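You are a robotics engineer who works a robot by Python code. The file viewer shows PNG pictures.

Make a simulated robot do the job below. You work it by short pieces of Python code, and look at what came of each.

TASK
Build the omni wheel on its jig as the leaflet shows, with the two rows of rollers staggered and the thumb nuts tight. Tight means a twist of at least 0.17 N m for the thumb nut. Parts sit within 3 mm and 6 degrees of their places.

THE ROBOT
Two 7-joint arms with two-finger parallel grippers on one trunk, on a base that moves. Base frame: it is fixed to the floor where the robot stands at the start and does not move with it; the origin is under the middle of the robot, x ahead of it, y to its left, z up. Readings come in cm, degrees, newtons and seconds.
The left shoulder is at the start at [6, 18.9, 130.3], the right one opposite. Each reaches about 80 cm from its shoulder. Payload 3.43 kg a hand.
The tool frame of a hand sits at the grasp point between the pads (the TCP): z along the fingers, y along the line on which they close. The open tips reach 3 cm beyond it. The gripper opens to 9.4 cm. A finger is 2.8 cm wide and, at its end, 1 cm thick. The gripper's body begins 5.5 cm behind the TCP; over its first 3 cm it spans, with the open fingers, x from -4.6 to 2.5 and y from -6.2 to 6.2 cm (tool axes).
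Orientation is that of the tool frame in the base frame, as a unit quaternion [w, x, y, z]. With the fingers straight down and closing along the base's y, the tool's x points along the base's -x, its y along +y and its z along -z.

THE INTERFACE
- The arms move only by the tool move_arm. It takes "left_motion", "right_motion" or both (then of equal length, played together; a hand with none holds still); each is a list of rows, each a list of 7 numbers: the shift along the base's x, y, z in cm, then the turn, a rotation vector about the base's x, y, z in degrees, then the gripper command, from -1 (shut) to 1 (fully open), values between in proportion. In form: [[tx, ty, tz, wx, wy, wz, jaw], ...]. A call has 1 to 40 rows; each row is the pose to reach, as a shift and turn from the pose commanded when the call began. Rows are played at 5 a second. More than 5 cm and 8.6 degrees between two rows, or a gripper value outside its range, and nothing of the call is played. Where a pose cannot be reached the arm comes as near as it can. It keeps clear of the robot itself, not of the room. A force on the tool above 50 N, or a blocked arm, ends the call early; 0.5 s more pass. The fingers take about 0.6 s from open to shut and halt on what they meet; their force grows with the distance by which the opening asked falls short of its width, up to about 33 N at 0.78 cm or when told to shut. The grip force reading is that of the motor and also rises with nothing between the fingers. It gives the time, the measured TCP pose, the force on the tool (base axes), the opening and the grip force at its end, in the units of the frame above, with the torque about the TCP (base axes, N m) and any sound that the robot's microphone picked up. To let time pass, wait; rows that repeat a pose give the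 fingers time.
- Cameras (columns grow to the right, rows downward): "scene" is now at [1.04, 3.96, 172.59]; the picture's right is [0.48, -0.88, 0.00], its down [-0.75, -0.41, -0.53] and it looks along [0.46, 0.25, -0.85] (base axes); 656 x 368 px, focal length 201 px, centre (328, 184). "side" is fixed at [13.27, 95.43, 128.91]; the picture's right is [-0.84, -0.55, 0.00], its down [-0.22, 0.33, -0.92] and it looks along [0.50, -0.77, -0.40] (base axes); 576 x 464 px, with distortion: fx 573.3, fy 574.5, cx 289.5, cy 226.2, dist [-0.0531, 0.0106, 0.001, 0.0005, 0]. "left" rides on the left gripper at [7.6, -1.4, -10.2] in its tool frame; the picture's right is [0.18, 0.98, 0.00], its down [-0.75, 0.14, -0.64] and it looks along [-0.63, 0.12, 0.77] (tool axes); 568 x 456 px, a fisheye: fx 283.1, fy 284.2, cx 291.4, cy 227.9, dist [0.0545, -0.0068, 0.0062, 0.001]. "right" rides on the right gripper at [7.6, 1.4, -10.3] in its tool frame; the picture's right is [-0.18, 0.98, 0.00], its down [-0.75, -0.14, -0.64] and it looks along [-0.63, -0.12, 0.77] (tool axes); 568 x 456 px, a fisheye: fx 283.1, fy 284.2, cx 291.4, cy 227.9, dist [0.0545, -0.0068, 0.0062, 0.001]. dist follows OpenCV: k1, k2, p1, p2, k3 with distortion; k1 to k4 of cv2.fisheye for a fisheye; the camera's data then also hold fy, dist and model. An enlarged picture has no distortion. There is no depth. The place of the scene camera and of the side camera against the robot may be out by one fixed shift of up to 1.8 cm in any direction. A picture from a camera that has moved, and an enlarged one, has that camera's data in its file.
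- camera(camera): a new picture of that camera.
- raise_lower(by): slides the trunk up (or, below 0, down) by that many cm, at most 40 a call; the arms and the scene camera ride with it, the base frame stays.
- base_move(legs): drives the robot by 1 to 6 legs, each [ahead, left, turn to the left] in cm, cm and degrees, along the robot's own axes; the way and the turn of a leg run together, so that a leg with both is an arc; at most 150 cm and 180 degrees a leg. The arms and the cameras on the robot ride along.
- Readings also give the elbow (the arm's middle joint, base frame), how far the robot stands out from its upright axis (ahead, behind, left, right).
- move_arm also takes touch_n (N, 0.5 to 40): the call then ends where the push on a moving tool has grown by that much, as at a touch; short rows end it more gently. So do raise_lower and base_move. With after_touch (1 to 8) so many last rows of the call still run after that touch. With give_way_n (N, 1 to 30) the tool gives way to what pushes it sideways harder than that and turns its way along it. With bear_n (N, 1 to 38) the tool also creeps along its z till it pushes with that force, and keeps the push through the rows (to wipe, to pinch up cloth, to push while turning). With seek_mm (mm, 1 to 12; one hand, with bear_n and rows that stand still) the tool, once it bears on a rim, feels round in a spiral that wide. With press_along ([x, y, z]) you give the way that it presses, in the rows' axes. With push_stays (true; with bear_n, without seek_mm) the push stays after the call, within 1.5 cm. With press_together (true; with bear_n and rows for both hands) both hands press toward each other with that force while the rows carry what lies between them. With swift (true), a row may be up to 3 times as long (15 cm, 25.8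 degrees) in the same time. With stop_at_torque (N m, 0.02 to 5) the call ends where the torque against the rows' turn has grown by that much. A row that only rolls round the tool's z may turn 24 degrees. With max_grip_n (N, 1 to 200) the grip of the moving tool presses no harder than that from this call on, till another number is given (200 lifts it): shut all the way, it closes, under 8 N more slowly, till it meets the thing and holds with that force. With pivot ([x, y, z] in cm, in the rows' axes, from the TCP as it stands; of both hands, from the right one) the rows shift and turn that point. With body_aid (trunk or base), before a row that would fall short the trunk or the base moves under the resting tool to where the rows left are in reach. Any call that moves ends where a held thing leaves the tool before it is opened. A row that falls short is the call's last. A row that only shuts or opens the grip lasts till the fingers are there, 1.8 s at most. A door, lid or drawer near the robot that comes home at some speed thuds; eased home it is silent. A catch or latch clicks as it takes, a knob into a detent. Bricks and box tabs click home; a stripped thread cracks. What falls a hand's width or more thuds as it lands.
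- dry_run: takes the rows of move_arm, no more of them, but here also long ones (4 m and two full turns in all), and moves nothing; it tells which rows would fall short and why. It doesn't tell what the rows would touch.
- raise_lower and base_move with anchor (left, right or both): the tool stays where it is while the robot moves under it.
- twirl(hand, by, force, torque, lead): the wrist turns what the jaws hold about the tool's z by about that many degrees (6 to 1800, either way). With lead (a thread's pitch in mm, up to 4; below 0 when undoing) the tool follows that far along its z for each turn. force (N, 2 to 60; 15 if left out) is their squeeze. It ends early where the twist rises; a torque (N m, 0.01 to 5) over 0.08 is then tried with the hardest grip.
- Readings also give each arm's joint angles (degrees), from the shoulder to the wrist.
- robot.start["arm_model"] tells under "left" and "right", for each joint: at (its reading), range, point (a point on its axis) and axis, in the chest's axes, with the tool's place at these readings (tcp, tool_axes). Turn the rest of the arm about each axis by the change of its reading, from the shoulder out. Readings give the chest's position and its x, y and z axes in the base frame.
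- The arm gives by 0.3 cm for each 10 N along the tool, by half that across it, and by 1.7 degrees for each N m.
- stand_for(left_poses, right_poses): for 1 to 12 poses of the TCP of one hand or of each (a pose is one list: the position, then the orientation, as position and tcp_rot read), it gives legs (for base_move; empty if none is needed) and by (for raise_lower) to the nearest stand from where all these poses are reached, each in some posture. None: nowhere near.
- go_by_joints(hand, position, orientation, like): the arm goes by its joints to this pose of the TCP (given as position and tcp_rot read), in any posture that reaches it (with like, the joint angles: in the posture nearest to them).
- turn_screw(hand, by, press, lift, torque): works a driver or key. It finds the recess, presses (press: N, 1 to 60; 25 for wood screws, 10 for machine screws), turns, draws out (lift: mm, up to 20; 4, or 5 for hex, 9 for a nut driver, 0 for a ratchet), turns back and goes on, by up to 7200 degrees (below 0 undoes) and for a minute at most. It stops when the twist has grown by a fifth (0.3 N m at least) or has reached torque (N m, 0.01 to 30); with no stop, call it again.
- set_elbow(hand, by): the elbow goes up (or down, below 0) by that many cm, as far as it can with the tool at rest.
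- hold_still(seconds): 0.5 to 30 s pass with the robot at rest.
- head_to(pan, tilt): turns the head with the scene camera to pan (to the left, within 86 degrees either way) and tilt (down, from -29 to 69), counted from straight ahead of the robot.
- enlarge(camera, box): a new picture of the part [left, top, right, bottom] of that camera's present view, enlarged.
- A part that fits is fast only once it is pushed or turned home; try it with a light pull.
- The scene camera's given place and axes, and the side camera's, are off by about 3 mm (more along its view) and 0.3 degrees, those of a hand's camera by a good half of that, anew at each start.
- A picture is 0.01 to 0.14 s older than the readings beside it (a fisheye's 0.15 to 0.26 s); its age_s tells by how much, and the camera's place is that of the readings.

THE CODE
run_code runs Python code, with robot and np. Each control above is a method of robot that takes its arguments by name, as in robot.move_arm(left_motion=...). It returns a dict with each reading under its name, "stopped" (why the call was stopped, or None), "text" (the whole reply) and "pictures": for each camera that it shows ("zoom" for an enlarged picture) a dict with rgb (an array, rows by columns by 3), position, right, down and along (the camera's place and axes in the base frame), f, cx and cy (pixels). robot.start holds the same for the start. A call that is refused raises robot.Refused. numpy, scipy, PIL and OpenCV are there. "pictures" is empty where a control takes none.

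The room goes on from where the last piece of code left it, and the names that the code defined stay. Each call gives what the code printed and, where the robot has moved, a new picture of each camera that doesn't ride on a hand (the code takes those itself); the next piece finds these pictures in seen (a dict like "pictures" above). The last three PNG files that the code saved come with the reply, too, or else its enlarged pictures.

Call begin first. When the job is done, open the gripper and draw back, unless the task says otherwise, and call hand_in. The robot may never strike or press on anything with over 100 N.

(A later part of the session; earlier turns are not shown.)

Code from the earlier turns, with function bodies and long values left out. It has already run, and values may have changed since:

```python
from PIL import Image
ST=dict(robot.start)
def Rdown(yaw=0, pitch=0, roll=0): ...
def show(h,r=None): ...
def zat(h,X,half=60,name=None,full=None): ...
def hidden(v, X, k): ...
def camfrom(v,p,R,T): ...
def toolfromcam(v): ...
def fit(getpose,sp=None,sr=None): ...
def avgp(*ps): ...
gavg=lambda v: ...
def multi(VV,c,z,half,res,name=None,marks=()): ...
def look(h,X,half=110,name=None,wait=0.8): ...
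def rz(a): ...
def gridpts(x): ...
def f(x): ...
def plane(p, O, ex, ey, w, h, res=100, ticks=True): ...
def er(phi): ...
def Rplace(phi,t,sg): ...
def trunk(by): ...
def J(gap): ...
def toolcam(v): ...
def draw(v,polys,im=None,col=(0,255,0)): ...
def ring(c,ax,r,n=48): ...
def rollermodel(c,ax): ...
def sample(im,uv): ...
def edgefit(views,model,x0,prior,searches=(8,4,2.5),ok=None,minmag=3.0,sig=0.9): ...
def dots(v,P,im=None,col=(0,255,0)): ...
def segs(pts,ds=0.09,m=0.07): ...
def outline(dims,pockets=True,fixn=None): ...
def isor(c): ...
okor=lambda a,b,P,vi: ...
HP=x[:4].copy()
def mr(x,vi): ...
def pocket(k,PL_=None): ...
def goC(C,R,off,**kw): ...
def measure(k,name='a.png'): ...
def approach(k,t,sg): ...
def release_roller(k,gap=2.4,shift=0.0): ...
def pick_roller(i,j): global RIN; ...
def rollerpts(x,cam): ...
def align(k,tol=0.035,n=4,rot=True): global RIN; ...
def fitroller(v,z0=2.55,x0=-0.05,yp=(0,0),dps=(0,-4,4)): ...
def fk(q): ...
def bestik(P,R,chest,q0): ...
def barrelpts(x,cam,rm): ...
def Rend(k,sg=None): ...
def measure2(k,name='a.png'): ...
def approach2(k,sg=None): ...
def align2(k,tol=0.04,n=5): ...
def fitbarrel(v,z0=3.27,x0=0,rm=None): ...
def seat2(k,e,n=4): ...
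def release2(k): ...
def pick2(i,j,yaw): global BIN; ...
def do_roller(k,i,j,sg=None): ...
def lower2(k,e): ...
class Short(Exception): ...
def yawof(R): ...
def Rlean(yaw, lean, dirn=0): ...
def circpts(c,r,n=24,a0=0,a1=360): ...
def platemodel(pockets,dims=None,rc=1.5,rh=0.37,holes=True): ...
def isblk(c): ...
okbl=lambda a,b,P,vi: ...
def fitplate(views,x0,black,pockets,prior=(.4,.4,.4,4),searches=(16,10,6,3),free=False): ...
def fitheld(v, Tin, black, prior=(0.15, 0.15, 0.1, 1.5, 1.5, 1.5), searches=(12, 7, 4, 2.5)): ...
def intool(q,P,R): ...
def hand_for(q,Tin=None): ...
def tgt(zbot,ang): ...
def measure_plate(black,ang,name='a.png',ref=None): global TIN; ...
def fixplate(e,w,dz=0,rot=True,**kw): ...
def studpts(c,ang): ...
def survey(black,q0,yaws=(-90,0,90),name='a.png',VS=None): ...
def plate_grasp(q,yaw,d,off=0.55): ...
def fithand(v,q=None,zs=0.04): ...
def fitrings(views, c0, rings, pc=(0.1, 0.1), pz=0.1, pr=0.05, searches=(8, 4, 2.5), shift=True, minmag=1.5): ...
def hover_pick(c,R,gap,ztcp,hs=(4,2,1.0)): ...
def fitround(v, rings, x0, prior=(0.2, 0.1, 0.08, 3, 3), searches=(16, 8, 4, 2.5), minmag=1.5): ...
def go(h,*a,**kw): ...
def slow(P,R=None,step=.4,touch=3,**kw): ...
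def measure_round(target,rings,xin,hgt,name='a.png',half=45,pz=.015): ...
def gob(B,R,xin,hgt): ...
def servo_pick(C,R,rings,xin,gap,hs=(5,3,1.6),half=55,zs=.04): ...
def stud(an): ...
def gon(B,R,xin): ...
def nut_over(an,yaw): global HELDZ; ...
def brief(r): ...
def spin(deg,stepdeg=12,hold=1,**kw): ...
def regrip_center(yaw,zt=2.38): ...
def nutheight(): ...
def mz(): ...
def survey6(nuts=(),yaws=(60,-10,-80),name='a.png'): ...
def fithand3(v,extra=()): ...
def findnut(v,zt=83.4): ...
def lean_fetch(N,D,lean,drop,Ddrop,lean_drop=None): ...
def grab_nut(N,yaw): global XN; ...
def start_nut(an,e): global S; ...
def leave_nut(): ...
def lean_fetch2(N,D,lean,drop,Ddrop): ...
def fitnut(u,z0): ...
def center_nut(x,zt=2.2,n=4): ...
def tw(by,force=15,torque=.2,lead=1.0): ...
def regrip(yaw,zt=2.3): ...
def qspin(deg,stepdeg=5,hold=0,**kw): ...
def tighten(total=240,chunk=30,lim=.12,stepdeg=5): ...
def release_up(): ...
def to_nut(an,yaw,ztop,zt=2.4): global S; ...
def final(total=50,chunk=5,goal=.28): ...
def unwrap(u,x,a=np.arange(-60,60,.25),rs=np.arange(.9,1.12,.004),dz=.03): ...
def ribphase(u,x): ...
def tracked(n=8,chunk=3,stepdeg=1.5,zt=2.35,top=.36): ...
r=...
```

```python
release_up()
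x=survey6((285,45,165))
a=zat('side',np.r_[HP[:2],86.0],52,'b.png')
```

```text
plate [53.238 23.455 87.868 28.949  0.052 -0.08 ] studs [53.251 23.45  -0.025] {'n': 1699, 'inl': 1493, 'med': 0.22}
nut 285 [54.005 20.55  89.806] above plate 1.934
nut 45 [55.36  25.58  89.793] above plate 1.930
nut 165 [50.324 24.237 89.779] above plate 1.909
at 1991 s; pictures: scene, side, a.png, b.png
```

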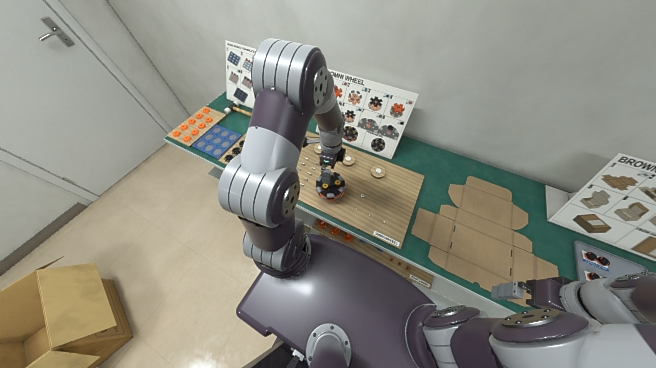

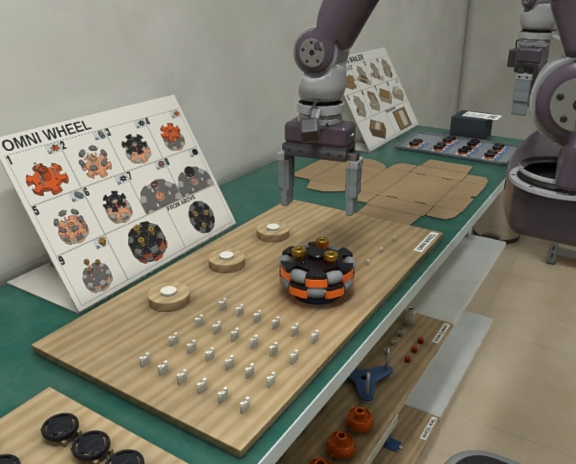

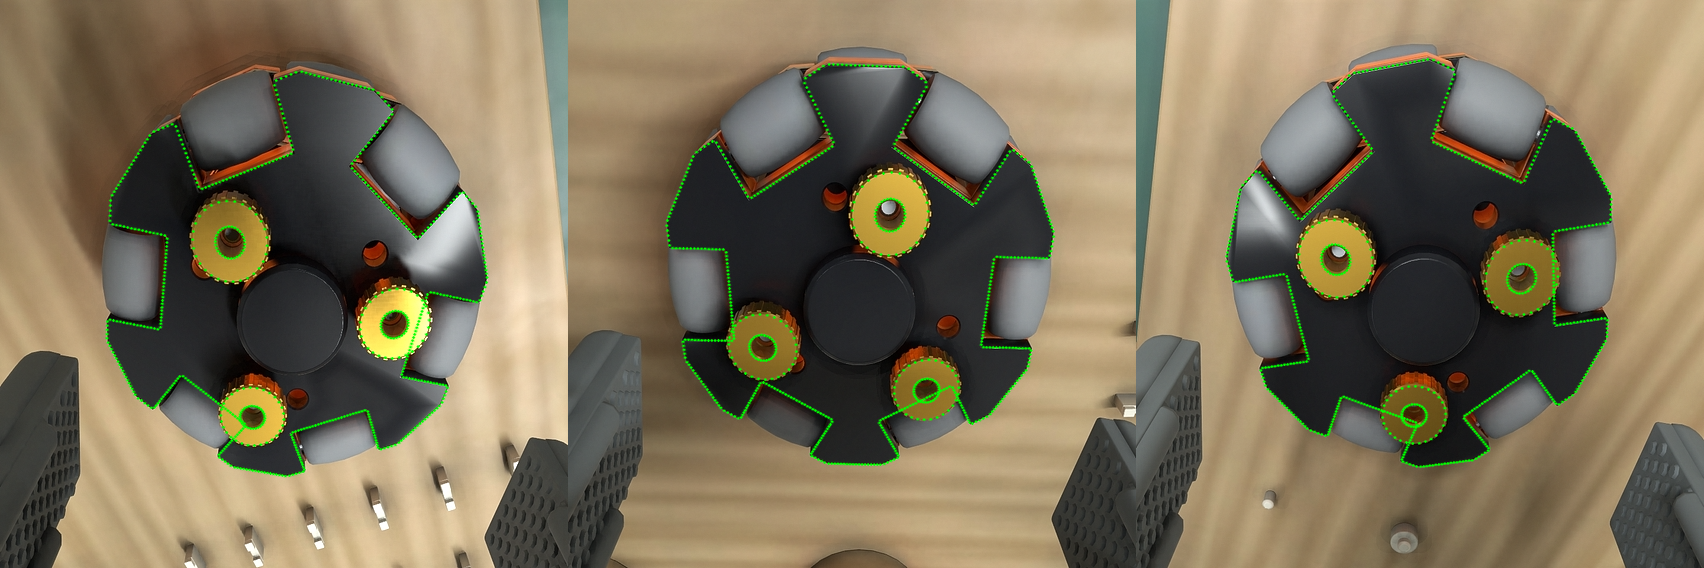

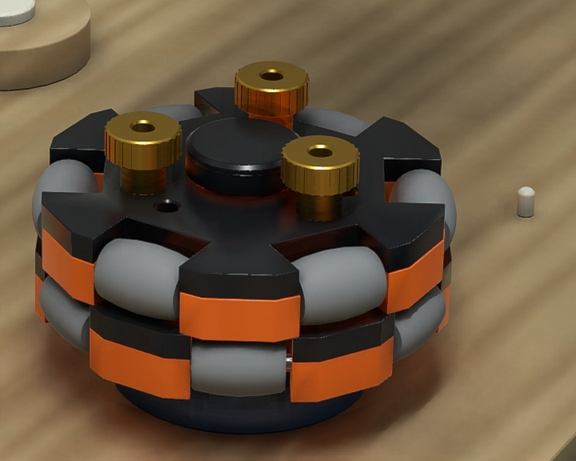

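```python
go('left',[HP[0],HP[1],106],Rdown(-10),jaw=1,hold=1,quiet=True)
go('left',[42,34,108],Rdown(0),jaw=1,hold=2)
print(ST['left_joint angles'])
r=robot.enlarge(camera='side',box=[0,90,240,310]); Image.fromarray(r['pictures']['zoom']['rgb']).save('a.png')
r=robot.enlarge(camera='side',box=[70,190,230,305]); Image.fromarray(r['pictures']['zoom']['rgb']).save('b.png')
r=robot.enlarge(camera='scene',box=[300,155,364,215]); Image.fromarray(r['pictures']['zoom']['rgb']).save('c.png')
```

```text
left p [ 42.01  33.81 108.15] ypr [-0.23 -0.34 -0.11] F [0.9, 0.5, 0.8] M [0.01, -0.01, -0.01] gap 9.41 g 0.0 stop: None t 1996.7
[34.6, -6.4, 21.8, 123.1, 0.4, 41.3, -35.2]
at 1997 s; pictures: scene, side, a.png, b.png, c.png
```

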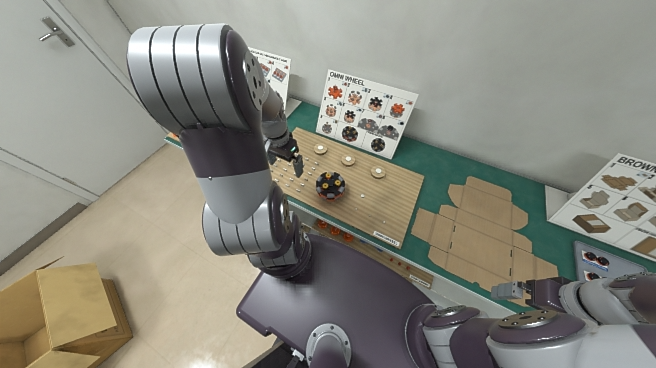

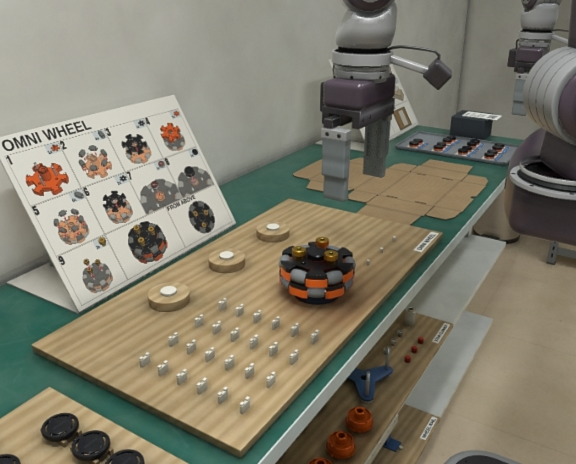

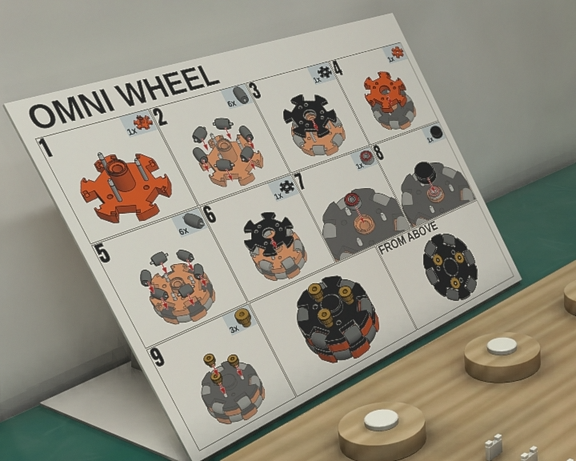

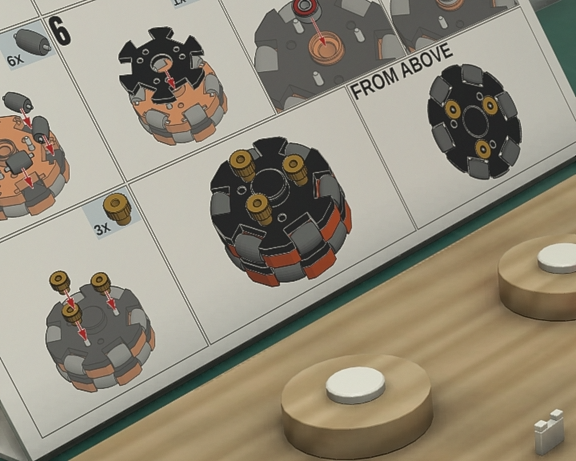

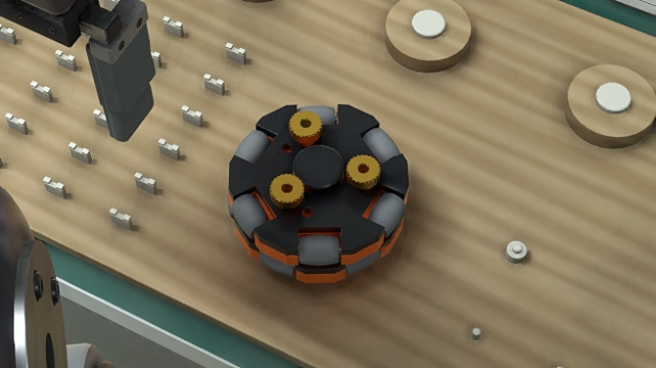

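Request:
hand_in()

```text
Handed in.
```

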